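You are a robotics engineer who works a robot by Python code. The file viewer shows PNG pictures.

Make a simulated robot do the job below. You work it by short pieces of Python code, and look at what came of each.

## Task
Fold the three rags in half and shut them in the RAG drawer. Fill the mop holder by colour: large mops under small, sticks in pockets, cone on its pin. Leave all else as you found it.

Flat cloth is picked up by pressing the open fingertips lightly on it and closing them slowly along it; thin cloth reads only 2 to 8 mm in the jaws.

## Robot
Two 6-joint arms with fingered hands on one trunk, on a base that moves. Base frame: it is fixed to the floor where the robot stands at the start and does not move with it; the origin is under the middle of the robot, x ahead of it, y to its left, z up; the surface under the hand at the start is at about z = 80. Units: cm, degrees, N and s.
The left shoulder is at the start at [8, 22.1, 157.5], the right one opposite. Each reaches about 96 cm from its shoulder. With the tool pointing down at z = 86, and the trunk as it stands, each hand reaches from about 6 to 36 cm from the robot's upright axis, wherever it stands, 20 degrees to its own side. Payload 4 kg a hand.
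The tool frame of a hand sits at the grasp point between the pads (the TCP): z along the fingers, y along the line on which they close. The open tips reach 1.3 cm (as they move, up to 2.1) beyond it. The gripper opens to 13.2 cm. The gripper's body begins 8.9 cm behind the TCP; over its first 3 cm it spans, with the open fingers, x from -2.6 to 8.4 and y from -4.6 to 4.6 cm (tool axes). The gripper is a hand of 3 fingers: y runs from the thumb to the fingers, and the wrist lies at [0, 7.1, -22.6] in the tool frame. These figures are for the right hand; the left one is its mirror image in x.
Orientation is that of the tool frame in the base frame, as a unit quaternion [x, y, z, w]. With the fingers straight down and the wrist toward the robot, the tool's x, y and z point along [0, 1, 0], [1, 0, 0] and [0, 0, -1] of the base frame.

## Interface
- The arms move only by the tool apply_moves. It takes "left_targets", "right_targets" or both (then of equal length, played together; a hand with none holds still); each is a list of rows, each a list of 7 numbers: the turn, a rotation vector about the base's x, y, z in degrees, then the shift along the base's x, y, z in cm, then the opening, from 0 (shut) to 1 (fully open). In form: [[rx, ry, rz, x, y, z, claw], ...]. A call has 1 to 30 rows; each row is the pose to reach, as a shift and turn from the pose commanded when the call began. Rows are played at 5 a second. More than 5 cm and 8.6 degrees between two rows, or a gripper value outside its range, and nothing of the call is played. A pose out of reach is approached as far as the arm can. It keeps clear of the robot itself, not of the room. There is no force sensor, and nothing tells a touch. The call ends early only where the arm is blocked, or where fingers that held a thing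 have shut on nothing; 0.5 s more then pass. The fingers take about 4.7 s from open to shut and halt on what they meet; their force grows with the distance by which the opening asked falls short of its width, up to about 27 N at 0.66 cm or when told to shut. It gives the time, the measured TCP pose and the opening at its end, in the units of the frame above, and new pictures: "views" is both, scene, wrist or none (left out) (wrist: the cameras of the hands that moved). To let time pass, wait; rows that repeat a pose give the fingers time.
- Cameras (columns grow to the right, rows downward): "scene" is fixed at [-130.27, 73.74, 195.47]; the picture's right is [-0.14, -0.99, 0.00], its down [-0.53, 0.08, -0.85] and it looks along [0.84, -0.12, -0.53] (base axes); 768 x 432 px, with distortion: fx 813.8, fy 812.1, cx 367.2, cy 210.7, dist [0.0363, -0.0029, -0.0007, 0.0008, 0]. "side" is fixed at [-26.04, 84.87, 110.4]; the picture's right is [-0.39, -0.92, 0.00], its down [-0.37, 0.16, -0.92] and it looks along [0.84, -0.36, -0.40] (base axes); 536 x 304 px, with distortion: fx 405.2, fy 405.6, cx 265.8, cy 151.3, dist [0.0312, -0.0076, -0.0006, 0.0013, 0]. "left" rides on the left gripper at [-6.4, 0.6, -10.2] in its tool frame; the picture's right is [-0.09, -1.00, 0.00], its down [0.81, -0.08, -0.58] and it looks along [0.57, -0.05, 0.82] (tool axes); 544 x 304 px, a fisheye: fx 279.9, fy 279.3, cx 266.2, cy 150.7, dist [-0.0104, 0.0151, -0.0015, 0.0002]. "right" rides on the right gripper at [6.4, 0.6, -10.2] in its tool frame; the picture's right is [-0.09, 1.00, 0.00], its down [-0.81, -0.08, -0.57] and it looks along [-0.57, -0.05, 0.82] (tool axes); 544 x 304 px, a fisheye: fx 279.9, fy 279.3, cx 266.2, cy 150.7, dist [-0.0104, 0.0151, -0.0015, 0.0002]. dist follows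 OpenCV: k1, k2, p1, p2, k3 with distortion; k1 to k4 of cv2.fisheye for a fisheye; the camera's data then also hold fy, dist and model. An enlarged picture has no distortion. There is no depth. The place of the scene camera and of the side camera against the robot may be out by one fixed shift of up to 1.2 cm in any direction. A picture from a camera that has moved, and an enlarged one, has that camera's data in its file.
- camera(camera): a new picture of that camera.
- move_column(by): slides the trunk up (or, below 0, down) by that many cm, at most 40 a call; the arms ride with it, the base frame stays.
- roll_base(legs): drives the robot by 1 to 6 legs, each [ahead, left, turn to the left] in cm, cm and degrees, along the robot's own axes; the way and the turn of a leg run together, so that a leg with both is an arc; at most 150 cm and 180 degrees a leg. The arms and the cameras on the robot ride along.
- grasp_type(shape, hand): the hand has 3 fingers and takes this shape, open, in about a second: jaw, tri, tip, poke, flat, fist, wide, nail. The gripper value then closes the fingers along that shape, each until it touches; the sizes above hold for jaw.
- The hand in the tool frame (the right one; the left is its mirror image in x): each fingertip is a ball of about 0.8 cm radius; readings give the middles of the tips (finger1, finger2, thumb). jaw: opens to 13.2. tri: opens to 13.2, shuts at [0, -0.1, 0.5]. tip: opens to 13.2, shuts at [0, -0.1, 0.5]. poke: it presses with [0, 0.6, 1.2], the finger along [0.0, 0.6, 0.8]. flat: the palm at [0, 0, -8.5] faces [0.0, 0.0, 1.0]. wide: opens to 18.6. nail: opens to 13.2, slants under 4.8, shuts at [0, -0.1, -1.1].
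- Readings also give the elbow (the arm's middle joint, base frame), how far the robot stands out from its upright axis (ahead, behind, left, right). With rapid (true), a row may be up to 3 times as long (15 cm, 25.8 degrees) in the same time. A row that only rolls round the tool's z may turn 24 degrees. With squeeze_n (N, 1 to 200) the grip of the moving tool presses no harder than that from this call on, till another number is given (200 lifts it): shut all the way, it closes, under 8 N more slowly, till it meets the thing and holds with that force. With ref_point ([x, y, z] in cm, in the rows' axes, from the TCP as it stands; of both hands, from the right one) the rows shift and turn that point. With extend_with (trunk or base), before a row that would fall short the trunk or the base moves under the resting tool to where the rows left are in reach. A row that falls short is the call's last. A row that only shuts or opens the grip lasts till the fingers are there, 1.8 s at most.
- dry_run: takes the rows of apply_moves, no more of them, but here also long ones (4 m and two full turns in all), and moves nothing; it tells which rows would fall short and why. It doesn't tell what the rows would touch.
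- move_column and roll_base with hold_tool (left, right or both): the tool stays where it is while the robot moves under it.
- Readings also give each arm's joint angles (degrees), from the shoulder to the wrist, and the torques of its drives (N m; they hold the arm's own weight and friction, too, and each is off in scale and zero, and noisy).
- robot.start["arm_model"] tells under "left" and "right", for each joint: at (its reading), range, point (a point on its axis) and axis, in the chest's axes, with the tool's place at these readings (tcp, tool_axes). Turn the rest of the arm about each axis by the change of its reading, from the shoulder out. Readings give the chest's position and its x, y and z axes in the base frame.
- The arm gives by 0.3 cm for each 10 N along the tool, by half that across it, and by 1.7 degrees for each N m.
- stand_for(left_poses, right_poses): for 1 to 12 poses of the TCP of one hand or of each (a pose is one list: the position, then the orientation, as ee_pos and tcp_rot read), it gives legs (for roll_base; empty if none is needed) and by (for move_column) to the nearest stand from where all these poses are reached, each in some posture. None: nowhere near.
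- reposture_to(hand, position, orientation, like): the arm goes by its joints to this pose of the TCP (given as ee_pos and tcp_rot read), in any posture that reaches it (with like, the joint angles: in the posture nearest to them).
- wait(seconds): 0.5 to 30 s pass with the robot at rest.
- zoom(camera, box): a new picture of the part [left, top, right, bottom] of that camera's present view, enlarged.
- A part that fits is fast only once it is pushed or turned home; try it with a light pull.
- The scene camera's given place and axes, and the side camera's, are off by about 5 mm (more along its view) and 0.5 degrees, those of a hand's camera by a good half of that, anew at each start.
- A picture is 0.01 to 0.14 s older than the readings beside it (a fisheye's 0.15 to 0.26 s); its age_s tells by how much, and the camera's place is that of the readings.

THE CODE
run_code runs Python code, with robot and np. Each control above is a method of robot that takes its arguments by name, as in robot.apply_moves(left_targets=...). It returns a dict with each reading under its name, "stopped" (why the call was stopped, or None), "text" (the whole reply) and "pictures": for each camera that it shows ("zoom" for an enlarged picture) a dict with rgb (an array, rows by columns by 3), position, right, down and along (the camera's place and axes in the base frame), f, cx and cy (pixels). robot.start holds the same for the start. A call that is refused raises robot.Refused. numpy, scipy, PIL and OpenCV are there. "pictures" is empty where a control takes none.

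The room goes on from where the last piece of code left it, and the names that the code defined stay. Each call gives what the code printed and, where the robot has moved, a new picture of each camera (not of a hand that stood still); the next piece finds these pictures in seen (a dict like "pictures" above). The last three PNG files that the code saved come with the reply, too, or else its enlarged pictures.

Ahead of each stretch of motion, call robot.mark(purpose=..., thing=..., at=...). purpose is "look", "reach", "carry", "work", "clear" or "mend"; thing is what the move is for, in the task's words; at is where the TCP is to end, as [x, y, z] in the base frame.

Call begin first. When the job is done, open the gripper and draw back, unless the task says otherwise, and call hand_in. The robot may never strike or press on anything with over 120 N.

Request:
begin()

```text
The code runs in /workdir/runs/start0.
clock: 0.0
left_ee_pos: [30.16, 45.67, 85.58]
left_tcp_rot: [0.707, 0.707, -0.001, 0.0]
left_width: 13.18
left_shape: jaw
left_fingertips: [[-1.15, 7.37, 0.45], [1.24, 7.43, 0.54], [-0.06, -7.56, 0.41]]
left_joint angles: [38.9, 2.0, 0.0, 74.1, -25.1, -107.5, -39.8]
left_joint torques: [0.7, 9.8, 0.55, 4.14, -0.32, -0.45, 0.05]
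left_elbow: [12.0, 25.3, 120.2]
right_ee_pos: [41.37, 4.76, 91.53]
right_tcp_rot: [0.707, 0.707, 0.0, 0.0]
right_width: 13.18
right_shape: jaw
right_fingertips: [[1.16, 7.37, 0.5], [-1.19, 7.38, 0.53], [-0.02, -7.52, 0.41]]
right_joint angles: [-33.6, 17.6, 0.0, 64.0, 23.0, -114.6, 37.0]
right_joint torques: [-0.14, 14.77, -0.07, 6.45, 0.37, -0.44, 0.0]
right_elbow: [20.5, -13.8, 122.9]
trunk travel left (down, up): [-82.8, 1.2]
robot x, y, heading: [-0.03, -0.03, 0.1]
stands out: [55.0, 29.0, 51.0, 32.0]
chest position: [0.29, 0.18, 157.49]
chest axes: [[1.0, 0.0, -0.0019], [0.0, 1.0, -0.0011], [0.0019, 0.0011, 1.0]]
at 0 s; pictures: scene, right, left, side
```

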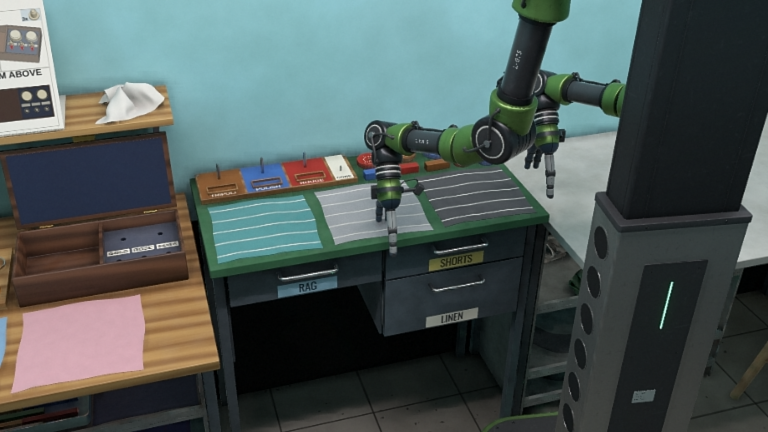

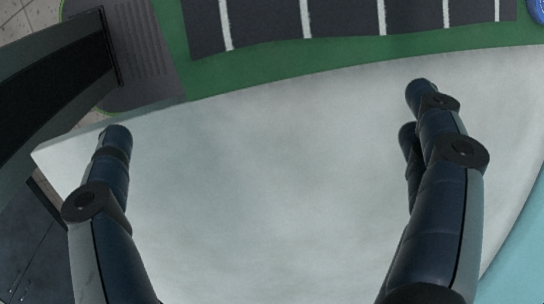

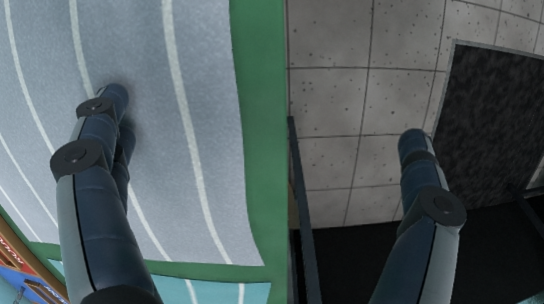

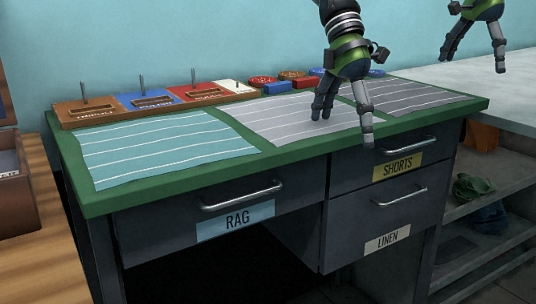

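```python
import json
print(robot.start.keys())
print(robot.start['arm_model'])
for k,v in robot.start['pictures'].items():
    print(k,{a:b for a,b in v.items() if a!='rgb'})
z=robot.zoom(camera='scene',box=[180,130,380,242])
z2=robot.zoom(camera='scene',box=[330,120,490,210])
z3=robot.zoom(camera='scene',box=[0,0,200,150])
print({a:b for a,b in z['pictures']['zoom'].items() if a!='rgb'}, z['pictures']['zoom']['rgb'].shape)
```

```text
dict_keys(['stopped', 'text', 'clock', 'left_ee_pos', 'left_tcp_rot', 'left_width', 'left_shape', 'left_fingertips', 'left_joint angles', 'left_joint torques', 'left_elbow', 'right_ee_pos', 'right_tcp_rot', 'right_width', 'right_shape', 'right_fingertips', 'right_joint angles', 'right_joint torques', 'right_elbow', 'trunk travel left (down, up)', 'robot x, y, heading', 'stands out', 'chest position', 'chest axes', 'pictures', 'arm_model'])
{'left': {'at': [38.93, 1.98, 0.0, 74.12, -25.08, -107.54, -39.8], 'range': [[-107.0, 107.0], [-66.0, 124.0], [0.0, 0.0], [2.0, 147.0], [-164.0, 164.0], [-115.0, 115.0], [-172.0, 172.0]], 'point': [[7.69, 21.89, 10.41], [7.71, 21.9, 0.05], [8.03, 22.16, -11.19], [11.74, 25.14, -37.28], [19.3, 31.25, -43.57], [36.88, 45.45, -49.11], [32.39, 45.45, -54.48]], 'axis': [[-0.0019, -0.0011, 1.0], [0.6284, -0.7779, 0.0003], [0.0, 0.0, 0.0], [0.6284, -0.7779, 0.0003], [-0.7556, -0.6103, 0.238], [0.4907, -0.7681, -0.4114], [0.6415, -0.0011, 0.7672]], 'slides': [False, False, False, False, False, False, False], 'tcp': [29.85, 45.47, -71.68], 'tool_axes': [[0.0005, 1.0, 0.001], [1.0, -0.0005, 0.0017], [0.0017, 0.001, -1.0]]}, 'right': {'at': [-33.58, 17.64, 0.0, 64.02, 23.04, -114.58, 37.03], 'range': [[-107.0, 107.0], [-66.0, 124.0], [0.0, 0.0], [2.0, 147.0], [-164.0, 164.0], [-115.0, 115.0], [-172.0, 172.0]], 'point':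 [[7.69, -22.28, 10.36], [7.71, -22.26, 0.0], [10.57, -20.37, -10.71], [20.25, -13.94, -34.55], [28.82, -8.25, -39.87], [48.0, 4.48, -43.2], [43.52, 4.5, -48.58]], 'axis': [[0.0019, 0.0011, -1.0], [0.5531, -0.8331, 0.0001], [0.0, 0.0, 0.0], [0.5531, -0.8331, 0.0001], [0.8246, 0.5474, -0.1429], [0.4624, -0.7976, -0.3873], [-0.6394, 0.0026, -0.7688]], 'slides': [False, False, False, False, False, False, False], 'tcp': [41.03, 4.55, -65.79], 'tool_axes': [[0.0008, 1.0, 0.0028], [1.0, -0.0008, 0.0044], [0.0044, 0.0028, -1.0]]}}
scene {'position': array([-130.27,   73.74,  195.47]), 'right': array([-0.1446, -0.9895,  0.    ]), 'down': array([-0.5256,  0.0768, -0.8473]), 'along': array([ 0.8383, -0.1225, -0.5312]), 'f': 813.8, 'cx': 367.2, 'cy': 210.7, 'fy': 812.1, 'dist': array([ 0.0363, -0.0029, -0.0007,  0.0008,  0.    ]), 'model': 'radial', 'age_s': 0.033}
right {'position': array([ 42.01,  11.17, 101.71]), 'right': array([ 0.9956, -0.0938,  0.0018]), 'down': array([-0.0778, -0.8149,  0.5744]), 'along': array([-0.0524, -0.572 , -0.8186]), 'f': 279.9, 'cx': 266.2, 'cy': 150.7, 'fy': 279.3, 'dist': array([-0.0104,  0.0151, -0.0015,  0.0002]), 'model': 'fisheye', 'age_s': 0.252}
left {'position': array([30.8 , 39.28, 95.78]), 'right': array([-9.957e-01, -9.200e-02,  7.000e-04]), 'down': array([-0.0749,  0.8151,  0.5745]), 'along': array([-0.0535,  0.572 , -0.8185]), 'f': 279.9, 'cx': 266.2, 'cy': 150.7, 'fy': 279.3, 'dist': array([-0.0104,  0.0151, -0.0015,  0.0002]), 'model': 'fisheye', 'age_s': 0.199}
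side {'position': array([-26.04,  84.87, 110.4 ]), 'right': array([-0.3935, -0.9193,  0.    ]), 'down': array([-0.3671,  0.1571, -0.9168]), 'along': array([ 0.8428, -0.3607, -0.3993]), 'f': 405.2, 'cx': 265.8, 'cy': 151.3, 'fy': 405.6, 'dist': array([ 0.0312, -0.0076, -0.0006,  0.0013,  0.    ]), 'model': 'radial', 'age_s': 0.042}
{'position': array([-130.27,   73.74,  195.47]), 'right': array([-0.1446, -0.9895,  0.    ]), 'down': array([-0.5256,  0.0768, -0.8473]), 'along': array([ 0.8383, -0.1225, -0.5312]), 'f': 3128.6, 'cx': 718.5, 'cy': 312.5, 'age_s': 0.033} (435, 768, 3)
at 0 s; pictures: 002_zoom.png, 003_zoom.png, 004_zoom.png
```

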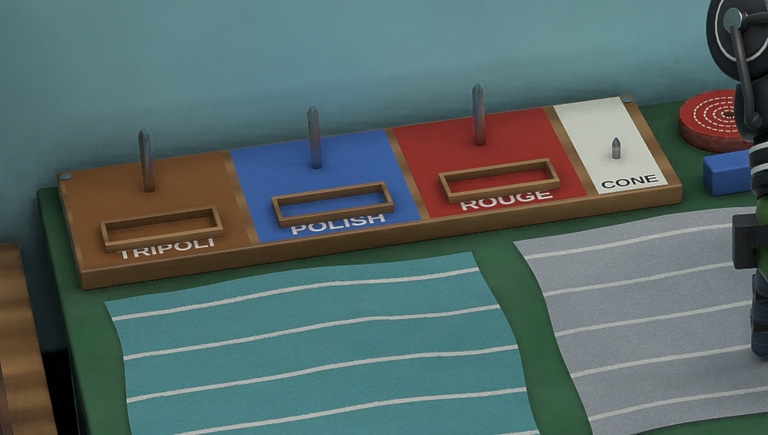

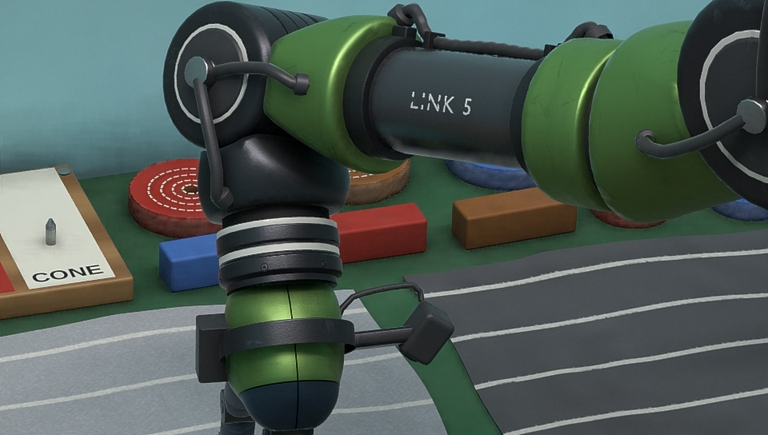

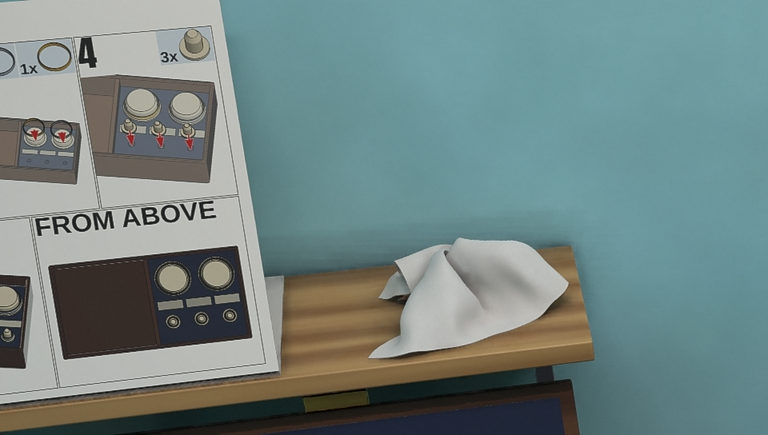

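```python
z=robot.zoom(camera='side',box=[230,50,400,130])
z2=robot.zoom(camera='side',box=[40,55,270,200])
z3=robot.zoom(camera='side',box=[90,130,480,304])
```

```text
at 0 s; pictures: 005_zoom.png, 006_zoom.png, 007_zoom.png
```

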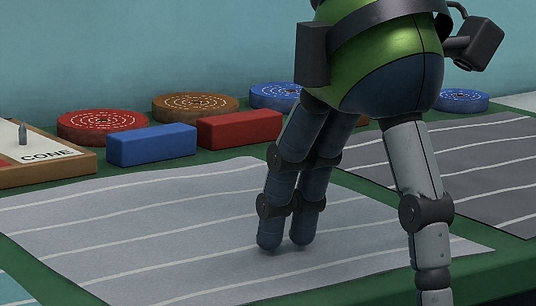

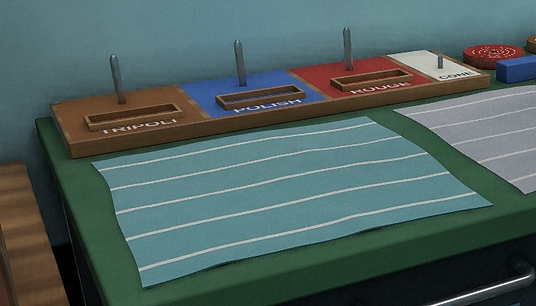

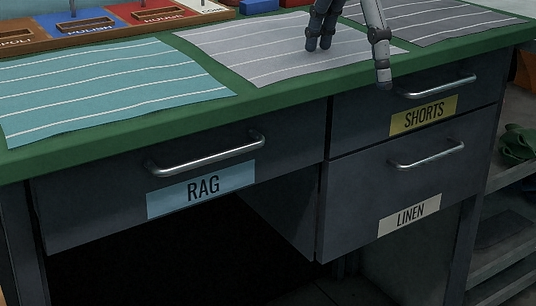

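```python
import cv2
from PIL import Image, ImageDraw
from scipy.spatial.transform import Rotation as Rot
np.set_printoptions(precision=2,suppress=True,linewidth=160)
def camK(c): return np.array([[c['f'],0,c['cx']],[0,c.get('fy',c['f']),c['cy']],[0,0,1.]])
def camR(c): return np.array([c['right'],c['down'],c['along']],float)
def ray(c,uv):
    p=np.array(uv,float).reshape(-1,1,2)
    m=c.get('model')
    if m=='fisheye': n=cv2.fisheye.undistortPoints(p,camK(c),np.array(c['dist'],float))
    elif m=='radial': n=cv2.undistortPoints(p,camK(c),np.array(c['dist'],float))
    else: n=cv2.undistortPoints(p,camK(c),None)
    n=n.reshape(-1,2); d=np.c_[n,np.ones(len(n))]@camR(c)
    d/=np.linalg.norm(d,axis=1)[:,None]
    return d[0] if len(d)==1 else d
def onz(c,uv,z):
    d=ray(c,uv); o=np.array(c['position'],float)
    if d.ndim==1: return o+d*(z-o[2])/d[2]
    return o+d*((z-o[2])/d[:,2])[:,None]
def proj(c,P):
    P=np.array(P,float).reshape(-1,3); q=(P-c['position'])@camR(c).T
    m=c.get('model')
    if m=='fisheye':
        r=np.hypot(q[:,0],q[:,1]); th=np.arctan2(r,q[:,2]); k=c['dist']
        td=th*(1+k[0]*th**2+k[1]*th**4+k[2]*th**6+k[3]*th**8)
        x=q[:,0]/np.maximum(r,1e-9)*td; y=q[:,1]/np.maximum(r,1e-9)*td
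    else:
        x=q[:,0]/q[:,2]; y=q[:,1]/q[:,2]
        if m=='radial':
            k=c['dist']; r2=x*x+y*y; s=1+k[0]*r2+k[1]*r2**2+k[4]*r2**3
            x,y=x*s+2*k[2]*x*y+k[3]*(r2+2*x*x), y*s+k[2]*(r2+2*y*y)+2*k[3]*x*y
    u=np.c_[c['f']*x+c['cx'],c.get('fy',c['f'])*y+c['cy']]
    return u[0] if len(u)==1 else u
def tri(*obs):
    A=np.zeros((3,3));b=np.zeros(3);L=[]
    for c,uv in obs:
        d=ray(c,uv);o=np.array(c['position'],float);M=np.eye(3)-np.outer(d,d);A+=M;b+=M@o;L.append((M,o))
    p=np.linalg.solve(A,b)
    return p,[round(float(np.linalg.norm(M@(p-o))),2) for M,o in L]
def ortho(c,x0,x1,y0,y1,z,s=10,name=None,grid=5):
    # picture: up = +x, left = +y
    H=int((x1-x0)*s);W=int((y1-y0)*s)
    X,Y=np.meshgrid(x1-(np.arange(H)+.5)/s,y1-(np.arange(W)+.5)/s,indexing='ij')
    u=proj(c,np.c_[X.ravel(),Y.ravel(),np.full(X.size,z)])
    im=cv2.remap(np.ascontiguousarray(c['rgb']),u[:,0].reshape(H,W).astype('f4'),u[:,1].reshape(H,W).astype('f4'),cv2.INTER_CUBIC)
    I=Image.fromarray(im)
    if grid:
        d=ImageDraw.Draw(I,'RGBA')
        for x in np.arange(np.ceil(x0/grid)*grid,x1,grid):
            d.line([(0,(x1-x)*s),(W,(x1-x)*s)],fill=(255,255,0,70)); d.text((2,(x1-x)*s),'%g'%x,fill=(255,255,0,255))
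        for y in np.arange(np.ceil(y0/grid)*grid,y1,grid):
            d.line([((y1-y)*s,0),((y1-y)*s,H)],fill=(255,255,0,70)); d.text(((y1-y)*s+2,2),'%g'%y,fill=(255,255,0,255))
    if name: I.save(name)
    return I
S0=robot.start['pictures']
sc,sd=S0['scene'],S0['side']
zs=robot.zoom(camera='scene',box=[180,130,380,242])['pictures']['zoom']
zd=z2['pictures']['zoom']
zd3=z3['pictures']['zoom']
print('pin tips')
for a,b in [((144,130),(113,55)),((312,107),(237,40)),((477,85),(346,27)),((616,137),(440,55))]:
    print(tri((zs,a),(zd,b)))
print('pin bases')
for a,b in [((149,190),(122,103)),((316,167),(243,85)),((480,144),(349,70)),((616,157),(440,67))]:
    print(tri((zs,a),(zd,b)))
print('teal corners')
print(tri((zs,(105,301)),(zd,(91,163))))
print(tri((zs,(472,252)),(zd,(367,116))))
print(tri((sc,(218,263)),(zd,(143,288))))
print(tri((sc,(322,247)),(zd,(494,205))))
print('grey corner',tri((zs,(514,241)),(zd,(393,109))))
print('bench corners',tri((sc,(210,272)),(sd,(83,206))),tri((sc,(549,214)),(sd,(489,99))))
print('handle',tri((sc,(281,279)),(sd,(207,208))),tri((sc,(336,271)),(sd,(281,187))))
ortho(sc,20,85,-10,110,80,8,'o1.png')
ortho(sd,20,85,-10,110,80,8,'o2.png')
```

```text
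pin tips
(array([66.31, 86.49, 89.8 ]), [0.75, 0.75])
(array([68.59, 74.48, 89.62]), [0.54, 0.54])
(array([70.21, 62.41, 89.66]), [0.4, 0.4])
(array([67.02, 52.55, 86.26]), [0.2, 0.2])
pin bases
(array([66.72, 86.56, 84.73]), [0.67, 0.67])
(array([68.76, 74.47, 84.63]), [0.49, 0.49])
(array([70.68, 62.34, 84.55]), [0.39, 0.39])
(array([66.6 , 52.68, 84.91]), [0.27, 0.27])
teal corners
(array([55.1 , 89.66, 82.79]), [0.71, 0.71])
(array([58.01, 63.84, 82.92]), [0.23, 0.23])
(array([32.95, 86.72, 80.52]), [0.48, 0.48])
(array([31.47, 61.01, 83.34]), [0.25, 0.25])
grey corner (array([58.82, 60.8 , 83.07]), [0.22, 0.22])
bench corners (array([29.5 , 88.58, 80.46]), [0.49, 0.49]) (array([37.27,  2.29, 83.97]), [0.06, 0.06])
handle (array([30.18, 71.4 , 75.74]), [0.26, 0.26]) (array([30.44, 57.92, 76.57]), [0.22, 0.22])
at 0 s; pictures: o1.png, o2.png
```

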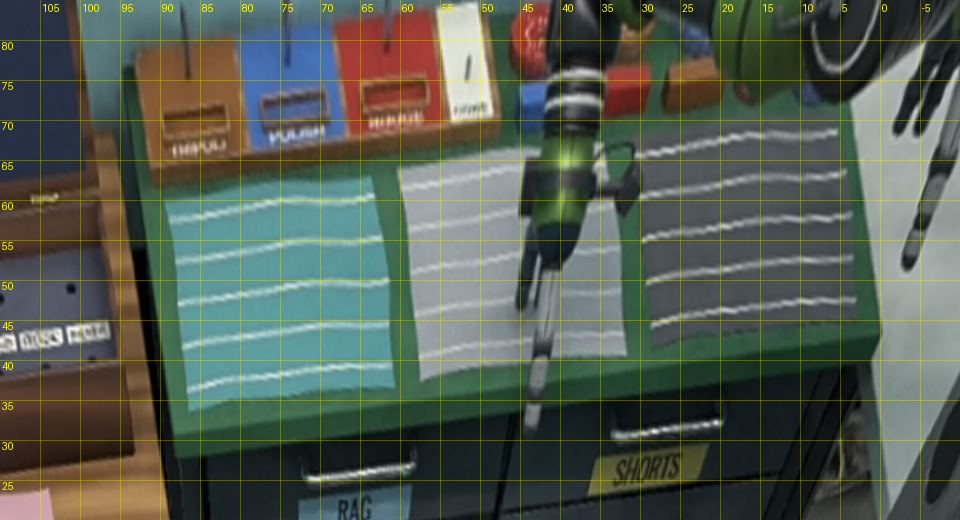

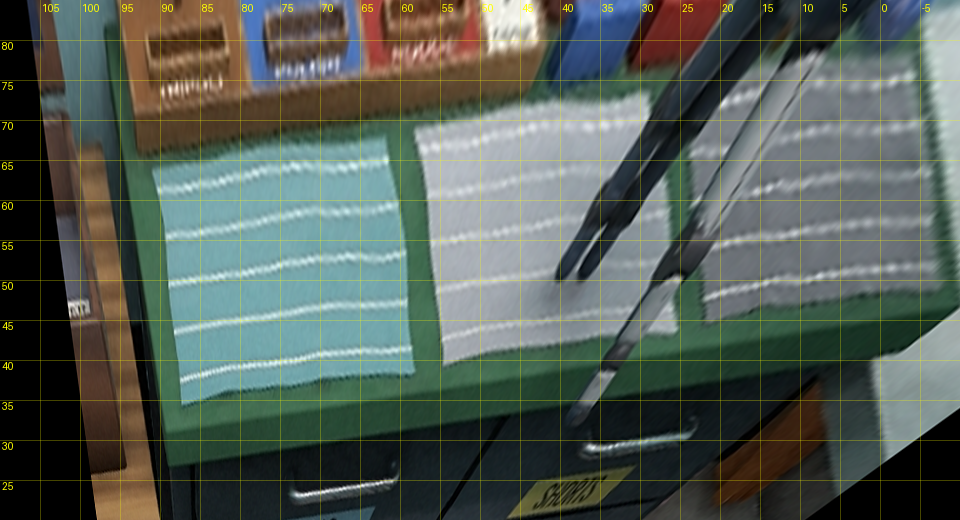

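```python
def zoom(cam,box): return robot.zoom(camera=cam,box=box)['pictures']['zoom']
A1=zoom('scene',[310,170,450,260])
A2=zoom('side',[260,80,420,170])
A3=zoom('left',[0,180,300,304])
for h in ['left','right']:
    p=np.array(robot.start[h+'_ee_pos']);R=Rot.from_quat(robot.start[h+'_tcp_rot'])
    T=p+R.apply(robot.start[h+'_fingertips'])
    print(h,T,proj(sc,T),proj(sd,T),proj(A1,T),proj(A2,T),proj(S0[h],T),sep='\n')
```

```text
left
[[37.53 44.52 85.12]
 [37.59 46.91 85.03]
 [22.6  45.61 85.18]]
[[385.86 222.95]
 [376.34 223.88]
 [391.73 257.42]]
[[328.48 117.54]
 [317.45 119.52]
 [371.44 145.66]]
[[412.09 255.8 ]
 [366.2  260.34]
 [440.39 422.42]]
[[230.26 127.9 ]
 [193.24 134.5 ]
 [374.23 222.42]]
[[110.22  99.68]
 [118.67 141.49]
 [416.12 144.46]]
right
[[48.74  5.92 91.03]
 [48.75  3.57 91.  ]
 [33.85  4.74 91.12]]
[[524.38 169.57]
 [533.03 169.02]
 [547.55 197.97]]
[[443.61  60.17]
 [450.97  59.5 ]
 [501.96  71.54]]
[[1078.88   -1.75]
 [1120.38   -4.4 ]
 [1190.11  135.32]]
[[612.98 -62.59]
 [637.24 -64.67]
 [804.69 -23.55]]
[[421.52  99.28]
 [413.04 141.14]
 [117.23 146.59]]
at 0 s; pictures: 009_zoom.png, 010_zoom.png, 011_zoom.png
```

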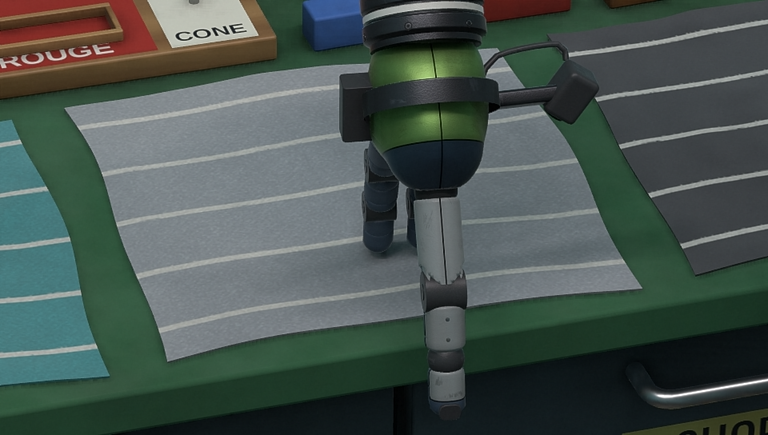

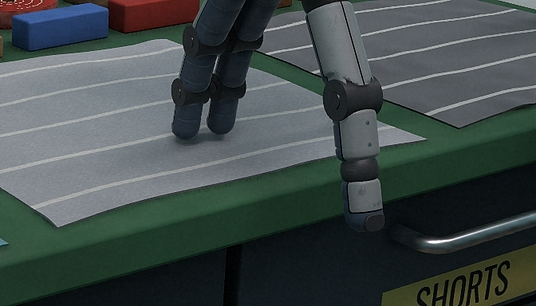

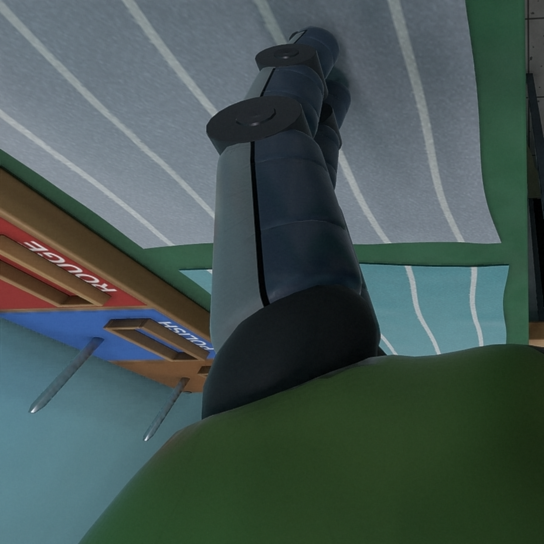

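```python
from scipy.optimize import least_squares
OBS=[]   # (camname, camdict, pointname, uv, sigma px)
KNOWN={}
COR={k:np.zeros(6) for k in ['scene','side','left','right']}
def fix(c,name,cor=None):
    v=COR[name] if cor is None else cor
    R=camR(c); R2=Rot.from_rotvec(np.radians(v[:3])).as_matrix().T@R
    d=dict(c); d['right'],d['down'],d['along']=R2; d['position']=np.array(c['position'],float)+v[3:]@R
    return d
def add(name,c,sig=2,**pts):
    c={a:b for a,b in c.items() if a!='rgb'}
    for k,uv in pts.items(): OBS.append((name,c,k,np.array(uv,float),sig))
def tips(r,h):
    p=np.array(r[h+'_ee_pos']);R=Rot.from_quat(r[h+'_tcp_rot'])
    return p+R.apply(r[h+'_fingertips'])
PLANE=set()
def BA(verbose=True):
    global PTS,ZT
    names=sorted({o[2] for o in OBS if o[2] not in KNOWN})
    init={}
    for n in names:
        ob=[(fix(o[1],o[0]),o[3]) for o in OBS if o[2]==n]
        init[n]=tri(*ob)[0] if len(ob)>1 else onz(ob[0][0],ob[0][1],83)
    cams=['scene','side','left','right']
    x0=np.r_[np.concatenate([COR[c] for c in cams]),83,np.concatenate([init[n] for n in names])]
    def f(x,rep=False):
        P={n:x[25+3*i:28+3*i] for i,n in enumerate(names)};P.update(KNOWN)
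        r=[]
        for cn,c,n,uv,s in OBS:
            i=cams.index(cn); e=proj(fix(c,cn,x[6*i:6*i+6]),P[n])-uv
            if rep and np.abs(e/s).max()>1.3: print('res',cn,n,e)
            r+=list(e/s)
        r+=list(x[0:6]/[.5,.5,.5,.8,.8,1.2])+list(x[6:12]/[.5,.5,.5,.8,.8,1.2])+list(x[12:18]/.3)+list(x[18:24]/.3)
        r+=[(P[n][2]-x[24])/0.1 for n in names if n in PLANE]
        return np.array(r)
    s=least_squares(f,x0)
    for i,c in enumerate(cams): COR[c]=s.x[6*i:6*i+6]
    PTS={n:s.x[25+3*i:28+3*i] for i,n in enumerate(names)};ZT=s.x[24]
    f(s.x,True)
    if verbose:
        print('cost',s.cost,'ZT',ZT); print(COR)
        for n in names: print(n,PTS[n])
T=tips(robot.start,'left');KNOWN.update(L0f1=T[0],L0f2=T[1],L0t=T[2])
T=tips(robot.start,'right');KNOWN.update(R0f1=T[0],R0f2=T[1],R0t=T[2])
add('scene',A1,2,g_fl=(65,108),g_nl=(168,361),g_nr=(641,288),t_fr=(12,121),t_nr=(109,376),d_nl=(696,274))
add('scene',A1,3,L0f2=(378,237),L0t=(448,402))
add('side',A2,2,g_nl=(58,227),g_nr=(427,139),t_nr=(8,244),d_nl=(459,127),L0f2=(185,125),L0f1=(221,120),L0t=(364,213))
add('left',A3,2,g_fl=(143,249),g_nl=(501,242),t_fr=(178,269),t_nr=(509,265),pB_t=(31,411),pT_t=(146,440),pB_b=(97,340),pT_b=(185,379))
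add('scene',zs,2,pT_t=(144,130),pB_t=(312,107),pR_t=(477,85),pC_t=(616,137),pT_b=(149,190),pB_b=(316,167),pR_b=(480,144),pC_b=(616,157),t_fl=(105,301))
add('side',zd,1.5,pT_t=(113,55),pB_t=(237,40),pR_t=(346,27),pC_t=(440,55),pT_b=(122,103),pB_b=(243,85),pR_b=(349,70),pC_b=(440,67),t_fl=(91,163),t_fr=(367,116),g_fl=(393,109),t_nl=(143,288))
PLANE|={'g_fl','g_nl','g_nr','t_fr','t_nr','d_nl','t_fl','t_nl'}
B1=zoom('scene',[480,130,608,230])
B2=zoom('side',[410,30,530,120])
B3=zoom('scene',[195,230,355,320])
```

```text
at 0 s; pictures: 012_zoom.png, 013_zoom.png, 014_zoom.png
```

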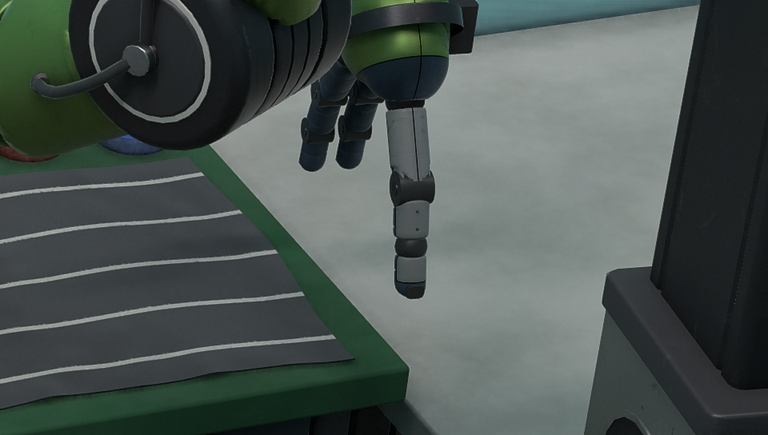

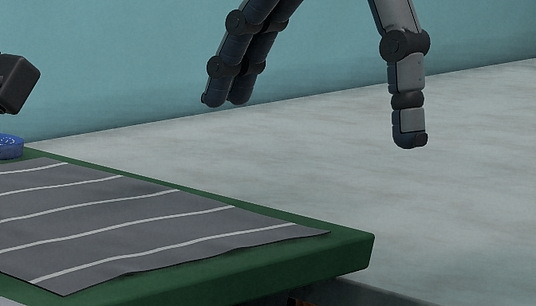

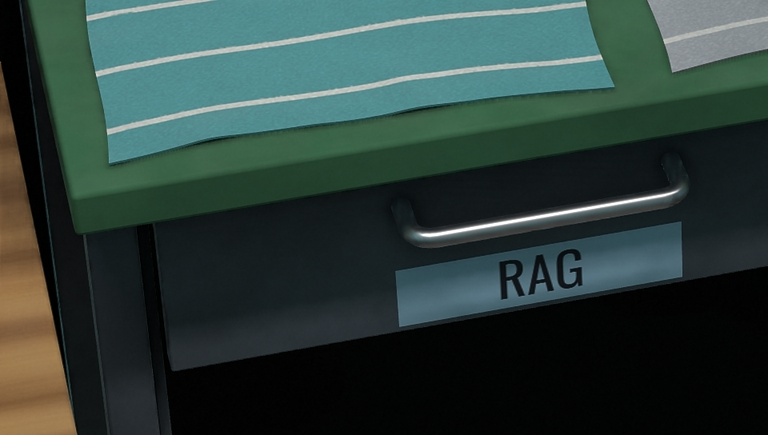

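```python
add('scene',B1,3,R0f1=(312,157),R0f2=(349,155),R0t=(410,284))
add('scene',B1,2,d_nr=(354,359),d_fr=(189,157),b_nr=(409,369),b_nr2=(405,398))
add('side',B2,2,R0f1=(214,95),R0f2=(238,92),R0t=(408,135),d_nr=(331,232),d_fr=(43,156),b_nr=(374,235),b_nr2=(368,267),d_nl=(63,296))
add('scene',B3,2,t_nl=(109,164),t_nr=(615,87),g_nl=(673,72))
add('right',S0['right'],1,d_nr=(191,59),d_fr=(516,21))
PLANE|={'d_nr','d_fr'}
BA()
B4=zoom('side',[70,160,340,290])
B5=zoom('right',[150,0,544,130])
```

```text
cost 6.621533321366173 ZT 84.14764474935869
{'scene': array([-0.28, -0.2 , -0.49,  0.15,  0.22, -0.16]), 'side': array([-0.08,  0.11,  0.03,  0.41,  0.32,  0.39]), 'left': array([-0.14, -0.  , -0.03,  0.03,  0.15, -0.07]), 'right': array([-0.1 ,  0.01, -0.06, -0.02,  0.26,  0.13])}
b_nr [35.77  3.24 83.87]
b_nr2 [35.8   3.18 81.74]
d_fr [61.79  9.26 84.12]
d_nl [33.38 30.94 84.15]
d_nr [36.61  6.36 84.2 ]
g_fl [54.   61.72 84.17]
g_nl [29.1  58.65 84.15]
g_nr [32.44 34.   84.16]
pB_b [63.78 74.83 85.62]
pB_t [63.89 74.84 90.24]
pC_b [62.28 53.72 85.67]
pC_t [62.78 53.59 86.95]
pR_b [65.73 63.14 85.48]
pR_t [65.72 63.16 90.25]
pT_b [62.05 86.48 85.55]
pT_t [61.97 86.45 90.27]
t_fl [49.87 89.37 84.13]
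t_fr [53.15 64.65 84.11]
t_nl [24.92 86.32 84.15]
t_nr [28.22 61.65 84.13]
at 0 s; pictures: 015_zoom.png, 016_zoom.png
```

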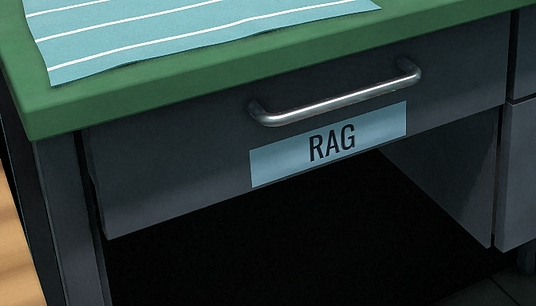

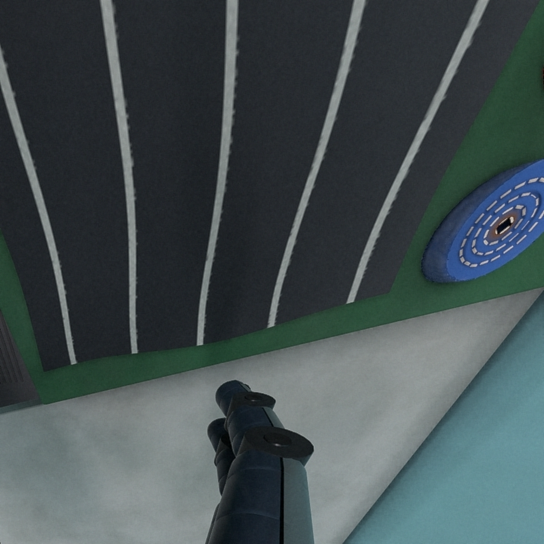

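```python
add('scene',B3,2,b_nl=(77,203),b_nl2=(78,234),lTL=(396,270),lTR=(682,222),lBR=(682,277),lBL=(399,326),dBL=(172,371))
add('side',B4,1.5,b_nl=(28,112),b_nl2=(31,140),lTL=(249,151),lTR=(406,101),lBR=(406,135),lBL=(251,188),dBL=(108,240),t_nl=(51,86),t_nr=(381,9))
add('scene',B3,4,hLb=(402,211),hRb=(672,163),hL=(418,238),hR=(680,194))
add('side',B4,3,hLb=(255,108),hRb=(402,63),hL=(270,120),hR=(416,76))
add('right',B5,2,d_nr=(43,371),d_fr=(389,293))
BA()
e=PTS['b_nl']-PTS['b_nr'];print(np.degrees(np.arctan2(-e[0],e[1])),np.linalg.norm(e))
```

```text
cost 7.356924208303531 ZT 84.14654338576008
{'scene': array([-0.28, -0.2 , -0.5 ,  0.13,  0.2 , -0.17]), 'side': array([-0.07,  0.11,  0.03,  0.41,  0.32,  0.39]), 'left': array([-0.14, -0.  , -0.04,  0.03,  0.15, -0.06]), 'right': array([-0.1 , -0.  , -0.06, -0.02,  0.25,  0.15])}
b_nl [21.35 87.73 84.57]
b_nl2 [22.17 87.93 82.15]
b_nr [35.77  3.24 83.87]
b_nr2 [35.8   3.18 81.74]
dBL [26.5  84.53 69.93]
d_fr [61.8   9.26 84.12]
d_nl [33.38 30.94 84.15]
d_nr [36.62  6.35 84.2 ]
g_fl [53.99 61.72 84.17]
g_nl [29.1  58.65 84.15]
g_nr [32.44 34.   84.16]
hL [25.85 71.82 77.57]
hLb [27.9  72.48 77.72]
hR [28.19 58.5  77.3 ]
hRb [30.82 58.63 77.32]
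lBL [29.14 73.02 69.52]
lBR [30.77 58.22 69.95]
lTL [29.01 72.97 73.22]
lTR [31.01 58.14 73.35]
pB_b [63.77 74.83 85.62]
pB_t [63.87 74.84 90.24]
pC_b [62.27 53.72 85.67]
pC_t [62.77 53.59 86.96]
pR_b [65.7  63.14 85.49]
pR_t [65.7  63.16 90.26]
pT_b [62.03 86.48 85.55]
pT_t [61.95 86.45 90.27]
t_fl [49.86 89.37 84.13]
t_fr [53.14 64.65 84.11]
t_nl [24.94 86.33 84.16]
t_nr [28.22 61.66 84.12]
9.691692959005504 85.71008494054021
at 0 s; pictures: none, as the robot has not moved
```

```python
TH=9.1
RB=Rot.from_euler('z',TH,degrees=True)
def W(p): return RB.apply(np.array(p,float))      # bench -> world
def Bn(p): return RB.inv().apply(np.array(p,float)) # world -> bench
def camB(c,name):
    d=fix(c,name)
    for k in ['position','right','down','along']: d[k]=Bn(d[k])
    return d
for n in PTS: print(n,Bn(PTS[n]))
scB=camB(sc,'scene');sdB=camB(sd,'side');rB=camB(S0['right'],'right');lB=camB(S0['left'],'left')
for z in [76,80,84]:
    print(z,'wood corner',onz(scB,(220,362),z),'wood back',onz(scB,(184,195),z), 'side',onz(sdB,(84,232),z),onz(sdB,(42,135),z))
    print(z,'white corner',onz(rB,(32,153),z),onz(rB,(188,101),z),onz(rB,(482,272),z),onz(rB,(543,170),z),onz(scB,(740,268),z),onz(scB,(767,262),z),onz(scB,(572,138),z))
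print('bench back left',onz(camB(zs,'scene'),(37,190),84),'back right',onz(camB(B5,'right'),(540,289),84))
C1=zoom('right',[0,0,200,200])
C2=zoom('scene',[400,200,768,432])
C3=zoom('scene',[0,200,400,432])
```

```text
b_nl [34.95 83.25 84.57]
b_nl2 [35.79 83.32 82.15]
b_nr [35.84 -2.46 83.87]
b_nr2 [35.85 -2.52 81.74]
dBL [39.53 79.27 69.93]
d_fr [62.48 -0.63 84.12]
d_nl [37.85 25.27 84.15]
d_nr [37.16  0.48 84.2 ]
g_fl [63.07 52.41 84.17]
g_nl [38.01 53.31 84.15]
g_nr [37.41 28.45 84.16]
hL [36.88 66.82 77.57]
hLb [39.01 67.15 77.72]
hR [37.09 53.31 77.3 ]
hRb [39.71 53.02 77.32]
lBL [40.32 67.49 69.52]
lBR [39.59 52.62 69.95]
lTL [40.18 67.47 73.22]
lTR [39.81 52.51 73.35]
pB_b [74.8  63.8  85.62]
pB_t [74.91 63.8  90.24]
pC_b [69.98 43.19 85.67]
pC_t [70.45 42.99 86.96]
pR_b [74.86 51.95 85.49]
pR_t [74.86 51.97 90.26]
pT_b [74.93 75.58 85.55]
pT_t [74.85 75.56 90.27]
t_fl [63.36 80.36 84.13]
t_fr [62.69 55.43 84.11]
t_nl [38.28 81.3  84.16]
t_nr [37.61 56.42 84.12]
76 wood corner [14.31 85.01 76.  ] wood back [85.23 84.79 76.  ] side [42.86 83.29 76.  ] [88.44 84.09 76.  ]
76 white corner [ 4.57 -5.07 76.  ] [32.41 -5.32 76.  ] [ 84.91 -66.69  76.  ] [ 87.55 -30.62  76.  ] [ 11.43 -42.38  76.  ] [ 11.69 -50.4   76.  ] [ 85.63 -37.54  76.  ]
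80 wood corner [ 9.9  85.29 80.  ] wood back [78.45 85.07 80.  ] side [36.36 83.78 80.  ] [76.57 84.49 80.  ]
80 white corner [10.57 -3.64 80.  ] [34.08 -3.86 80.  ] [ 78.42 -55.68  80.  ] [ 80.65 -25.22  80.  ] [  7.12 -37.83  80.  ] [  7.37 -45.58  80.  ] [ 78.84 -33.16  80.  ]
84 wood corner [ 5.49 85.57 84.  ] wood back [71.66 85.36 84.  ] side [29.86 84.27 84.  ] [64.7  84.88 84.  ]
84 white corner [16.57 -2.22 84.  ] [35.75 -2.39 84.  ] [ 71.93 -44.68  84.  ] [ 73.74 -19.82  84.  ] [  2.81 -33.28  84.  ] [  3.05 -40.77  84.  ] [ 72.04 -28.77  84.  ]
bench back left [79.79 82.95 84.  ] back right [72.68 -3.04 84.  ]
at 0 s; pictures: 017_zoom.png, 018_zoom.png, 019_zoom.png
```

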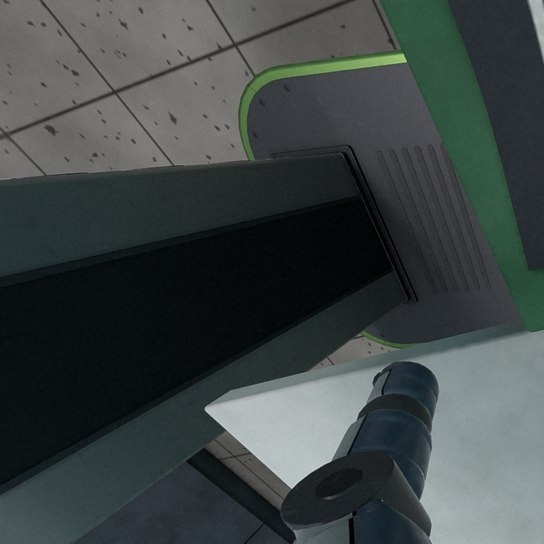

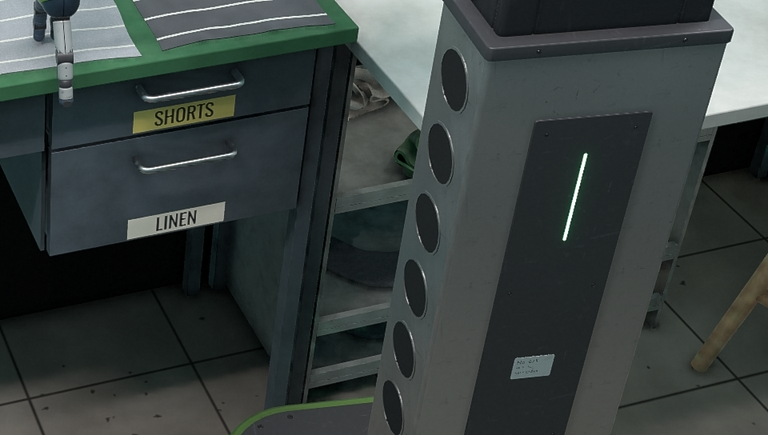

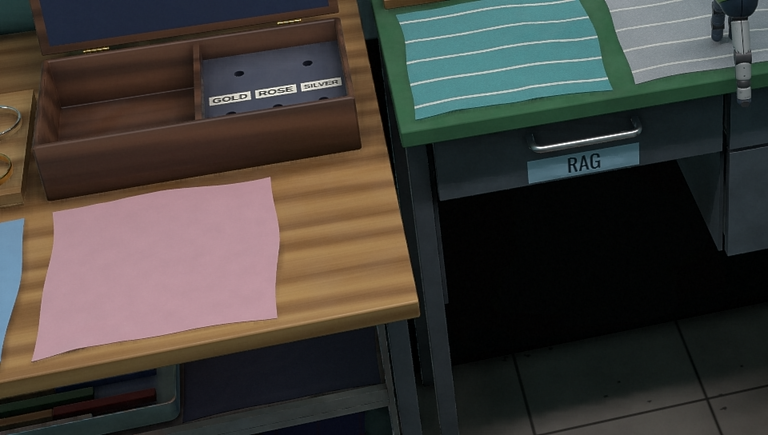

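```python
c=fix(C1,'right');c2=fix(C2,'scene')
for z in [15,20,25,30]:
    print(z,onz(c,[(241,110),(252,160),(290,64),(405,53),(400,346),(348,150),(415,298),(275,153)],z)[:,:2].tolist().__repr__()[:0],np.round(onz(c,[(241,110),(252,160),(290,64),(405,53),(400,346),(348,150),(415,298),(275,153)],z)[:,:2],1).tolist())
    print('   scene',np.round(onz(c2,[(233,433),(270,408),(373,398)],z)[:,:2],1).tolist())
for z in [95,100,105,110]:
    print(z,np.round(onz(fix(sc,'scene'),[(597,194),(617,224),(752,214)],z)[:,:2],1).tolist())
AM=robot.start['arm_model']
def fk(h,q,full=False):
    m=AM[h];R=np.eye(3);t=np.zeros(3);pts=[]
    for i in range(7):
        p=np.array(m['point'][i]);pts.append(R@p+t)
        if i==2: continue
        a=np.array(m['axis'][i]);Ri=Rot.from_rotvec(a/np.linalg.norm(a)*np.radians(q[i]-m['at'][i])).as_matrix()
        t=R@(p-Ri@p)+t;R=R@Ri
    P=R@np.array(m['tcp'])+t;Rt=R@np.array(m['tool_axes']).T
    return (P,Rt,np.array(pts)) if full else (P,Rt)
IDX=[0,1,3,4,5,6]
def ik(h,P,Rt,q0=None,margin=1.0):
    m=AM[h];q0=np.array(m['at'] if q0 is None else q0,float);rg=np.array(m['range'])[IDX]
    def f(x):
        q=np.zeros(7);q[IDX]=x;p,R=fk(h,q)
        return np.r_[p-P,Rot.from_matrix(R@Rt.T).as_rotvec()*30]
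    s=least_squares(f,np.clip(q0[IDX],rg[:,0]+margin+.01,rg[:,1]-margin-.01),bounds=(rg[:,0]+margin,rg[:,1]-margin),xtol=1e-5,ftol=1e-6,max_nfev=60)
    q=np.zeros(7);q[IDX]=s.x
    return q,float(np.linalg.norm(s.fun))
for h in AM:
    print(h,fk(h,np.zeros(7),True))
```

```text
15  [[-28.5, 20.4], [-31.6, 13.0], [-15.9, 25.5], [4.1, 25.0], [-21.1, -27.4], [-12.5, 12.9], [-12.1, -15.9], [-26.5, 13.7]]
   scene [[28.6, 16.9], [32.9, 9.8], [32.8, -7.1]]
20  [[-24.4, 19.8], [-27.3, 12.9], [-12.6, 24.6], [6.3, 24.2], [-17.4, -25.2], [-9.4, 12.8], [-9.0, -14.4], [-22.5, 13.5]]
   scene [[24.2, 18.5], [28.3, 11.6], [28.2, -4.8]]
25  [[-20.3, 19.3], [-23.1, 12.8], [-9.3, 23.8], [8.5, 23.4], [-13.8, -23.0], [-6.3, 12.6], [-5.9, -12.8], [-18.6, 13.4]]
   scene [[19.8, 20.0], [23.8, 13.3], [23.7, -2.6]]
30  [[-16.3, 18.7], [-18.8, 12.7], [-5.9, 23.0], [10.7, 22.6], [-10.2, -20.8], [-3.1, 12.5], [-2.8, -11.3], [-14.7, 13.2]]
   scene [[15.4, 21.6], [19.3, 15.1], [19.2, -0.3]]
95 [[26.6, -3.9], [13.5, -3.4], [13.5, -35.4]]
100 [[18.7, -0.0], [6.3, 0.4], [6.4, -30.0]]
105 [[10.9, 3.9], [-0.9, 4.2], [-0.8, -24.5]]
110 [[3.1, 7.7], [-8.0, 8.1], [-8.0, -19.1]]
left (array([ 16.97,  22.  , -93.46]), array([[-0.  ,  0.76,  0.64],
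       [ 1.  , -0.  ,  0.  ],
       [ 0.  ,  0.64, -0.76]]), array([[  7.69,  21.89,  10.41],
       [  7.71,  21.9 ,   0.05],
       [  7.73,  21.92, -11.2 ],
       [ 11.58,  21.94, -37.44],
       [  7.8 ,  21.96, -48.38],
       [  7.85,  21.98, -71.65],
       [  7.86,  21.99, -78.65]]))
right (array([ 16.97, -22.16, -93.5 ]), array([[ 0.  ,  0.76,  0.64],
       [ 1.  , -0.  ,  0.  ],
       [ 0.  ,  0.64, -0.76]]), array([[  7.69, -22.28,  10.36],
       [  7.71, -22.26,   0.  ],
       [  7.73, -22.26, -11.25],
       [ 11.58, -22.22, -37.49],
       [  7.8 , -22.21, -48.44],
       [  7.84, -22.19, -71.7 ],
       [  7.85, -22.17, -78.7 ]]))
at 0 s; pictures: none, as the robot has not moved
```

```python
R0=np.array([[0,1,0],[1,0,0],[0,0,-1.]]).T
def ori(yaw=0,pitch=0,roll=0):
    # yaw about vertical first (0: fingers side far), then pitch fingers forward about bench v, then lean about u
    return (Rot.from_euler('x',roll,degrees=True)*Rot.from_euler('y',-pitch,degrees=True)*Rot.from_euler('z',yaw,degrees=True)).as_matrix()@R0
def chk(h,stand,P,Rm,q0=None):
    u,v,zc=stand[:3];hd=stand[3] if len(stand)>3 else 0
    Rz=Rot.from_euler('z',hd,degrees=True).as_matrix()
    return ik(h,Rz.T@(np.array(P,float)-[u,v,zc])-[0.3,0.2,0],Rz.T@Rm,q0)
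qL=[-15,20,0,80,-15,-50,-160];qR=[15,20,0,80,15,-50,160]
for st in [(-22,64,135),(-15,57,135),(-22,64,142)]:
    print('stand',st)
    for nm,P in [('teal',(50.4,68.4,85.2)),('up',(50.4,68.4,100)),('dr0',(33,60,84)),('dr1',(21,60,72.5))]:
        print(nm,chk('left',st,np.add(P,[0,9.5,0]),ori(-180),qL),chk('right',st,np.add(P,[0,-9.5,0]),ori(180),qR))
    for u in [28,37,24,10]:
        print('handle',u,chk('left',st,(u,60,77.4),ori(0,90),[-40,0,0,60,0,-20,0]),chk('right',st,(u,60,77.4),ori(0,90),[40,0,0,60,0,-20,0]))
```

```text
stand (-22, 64, 135)
teal (array([  -8.18,   32.81,    0.  ,   66.96,   -5.97,  -60.3 , -170.7 ]), 6.056734097952981e-09) (array([ -9.05,  37.05,   0.  ,  57.18,  10.46, -53.74, 171.  ]), 9.983794335875343)
up (array([  -8.6 ,   38.98,    0.  ,   81.55,   -6.29,  -81.02, -171.  ]), 0.8946952669468136) (array([-10.79,  40.89,   0.  ,  77.18,   3.61, -77.42, 171.  ]), 11.200247940453904)
dr0 (array([ -22.64,    9.13,    0.  ,  100.42,  -14.96,  -72.47, -157.61]), 3.249380875411527e-12) (array([ -2.8 ,   3.81,   0.  , 105.33,   8.59, -68.08, 171.  ]), 7.841398757735409)
dr1 (array([ -30.87,   -8.65,    0.  ,  101.01,  -22.58,  -58.75, -143.15]), 6.406022563178317e-14) (array([ -2.26, -15.97,   0.  , 105.73,  11.63, -48.74, 171.  ]), 6.959542363258794)
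handle 28 (array([-53.54,  -4.82,   0.  ,  79.13, -51.03, -52.24,  78.24]), 1.000991080070603e-11) (array([-42.97, -13.89,   0.  ,  87.53, -48.57, -44.11,  70.07]), 3.6395250815872574e-14)
handle 37 (array([-42.72,   4.83,   0.  ,  68.3 , -48.83, -43.52,  70.45]), 7.675211282537138e-12) (array([-32.44,  -3.2 ,   0.  ,  77.41, -42.76, -37.25,  58.58]), 6.157696918007194e-11)
handle 24 (array([-59.63,  -8.17,   0.  ,  82.44, -52.01, -56.81,  82.75]), 1.0069499772870649e-10) (array([-49.59, -17.87,   0.  ,  90.69, -51.17, -48.43,  76.58]), 5.4794612129928935e-11)
handle 10 (array([-87.08, -14.25,   0.  ,  87.89, -51.53, -77.32, 100.92]), 3.5234780059875053e-13) (array([-85.76, -25.7 ,   0.  ,  95.96, -52.4 , -74.32, 102.77]), 8.456961734999582e-14)
stand (-15, 57, 135)
teal (array([  -3.9 ,   20.01,    0.  ,   86.8 ,   -6.62,  -66.91, -171.  ]), 2.9323546331173964) (array([-14.45,  27.03,   0.  ,  72.75,  11.26, -57.99, 171.  ]), 13.815890984006986)
up (array([  -3.42,   28.38,    0.  ,  100.12,   -4.78,  -88.56, -171.  ]), 3.9595792270866257) (array([-18.21,  34.  ,   0.  ,  90.53,  -0.22, -83.73, 171.  ]), 14.844772410701264)
dr0 (array([ -16.33,   -4.15,    0.  ,  115.87,  -10.8 ,  -73.26, -164.14]), 2.487778333220842e-10) (array([ -7.67,  -6.02,   0.  , 114.29,  11.57, -65.7 , 171.  ]), 12.011840034769172)
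dr1 (array([ -24.83,  -23.08,    0.  ,  112.68,  -19.38,  -54.  , -148.74]), 3.010829946468123e-14) (array([ -7.62, -25.33,   0.  , 110.64,  16.75, -43.02, 171.  ]), 11.265075701772238)
handle 28 (array([-57.23, -19.11,   0.  ,  91.6 , -52.7 , -53.91,  82.77]), 1.3284093526275778e-10) (array([-63.75, -11.76,   0.  ,  85.71, -52.54, -59.83,  85.81]), 2.566433280044021e-13)
handle 37 (array([-41.93, -10.6 ,   0.  ,  84.66, -47.79, -43.57,  68.71]), 2.9900774091904576e-13) (array([-49.54,  -4.28,   0.  ,  78.55, -50.17, -49.32,  75.05]), 3.917930144784004e-12)
handle 24 (array([-66.5 , -21.78,   0.  ,  93.47, -53.67, -60.49,  89.8 ]), 2.523556499038762e-10) (array([-71.57, -13.99,   0.  ,  87.62, -52.84, -65.62,  91.21]), 1.5639785453570455e-12)
handle 10 (array([-106.  ,  -23.05,    0.  ,   94.4 ,  -47.26,  -89.63,  114.46]), 0.1578176059900669) (array([ 76.58, -65.  ,   0.  ,  83.39, -91.99,  50.29,  23.65]), 1.9449480343917303)
stand (-22, 64, 142)
teal (array([  -8.19,   33.44,    0.  ,   54.22,   -6.96,  -48.26, -169.01]), 9.653929654758185e-10) (array([-10.25,  57.96,   0.  ,   3.  ,  15.59, -22.11, 171.  ]), 7.636767619085298)
up (array([  -8.43,   35.06,    0.  ,   76.24,   -6.11,  -71.81, -171.  ]), 0.41814279430844425) (array([ -9.65,  37.59,   0.  ,  70.14,   7.22, -67.  , 171.  ]), 10.78544081703684)
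dr0 (array([ -22.66,    7.71,    0.  ,   90.45,  -16.27,  -61.5 , -154.27]), 8.369051550077128e-14) (array([ -2.82,   2.51,   0.  ,  95.05,   9.91, -56.6 , 171.  ]), 7.144986493376243)
dr1 (array([ -30.89,   -6.82,    0.  ,   87.4 ,  -26.23,  -48.02, -137.06]), 4.596718963694125e-14) (array([ -3.43, -13.46,   0.  ,  91.81,  12.31, -37.46, 171.  ]), 6.290808383692211)
handle 28 (array([-53.57,   1.32,   0.  ,  59.09, -61.37, -44.47,  93.73]), 1.5647150938408657e-12) (array([-42.98,  -8.26,   0.  ,  69.19, -60.83, -36.71,  86.09]), 1.5405077561702311e-09)
handle 37 (array([-42.75,  12.78,   0.  ,  44.07, -65.89, -34.62,  92.27]), 4.6073111743919916e-11) (array([-32.45,   3.12,   0.  ,  56.91, -60.15, -28.28,  79.13]), 2.479228016133259e-11)
handle 24 (array([-59.66,  -2.29,   0.  ,  63.17, -60.42, -49.34,  96.7 ]), 4.5325162055737054e-13) (array([-49.58, -12.27,   0.  ,  72.78, 118.54,  41.55, -88.94]), 3.3398386732141694e-14)
handle 10 (array([-87.12,  -8.62,   0.  ,  69.59, -54.52, -69.71, 111.48]), 1.5125513981207095e-12) (array([-85.77, -19.91,   0.  ,  78.6 , 124.36,  67.52, -67.34]), 1.0385176465056978e-09)
at 0 s; pictures: none, as the robot has not moved
```

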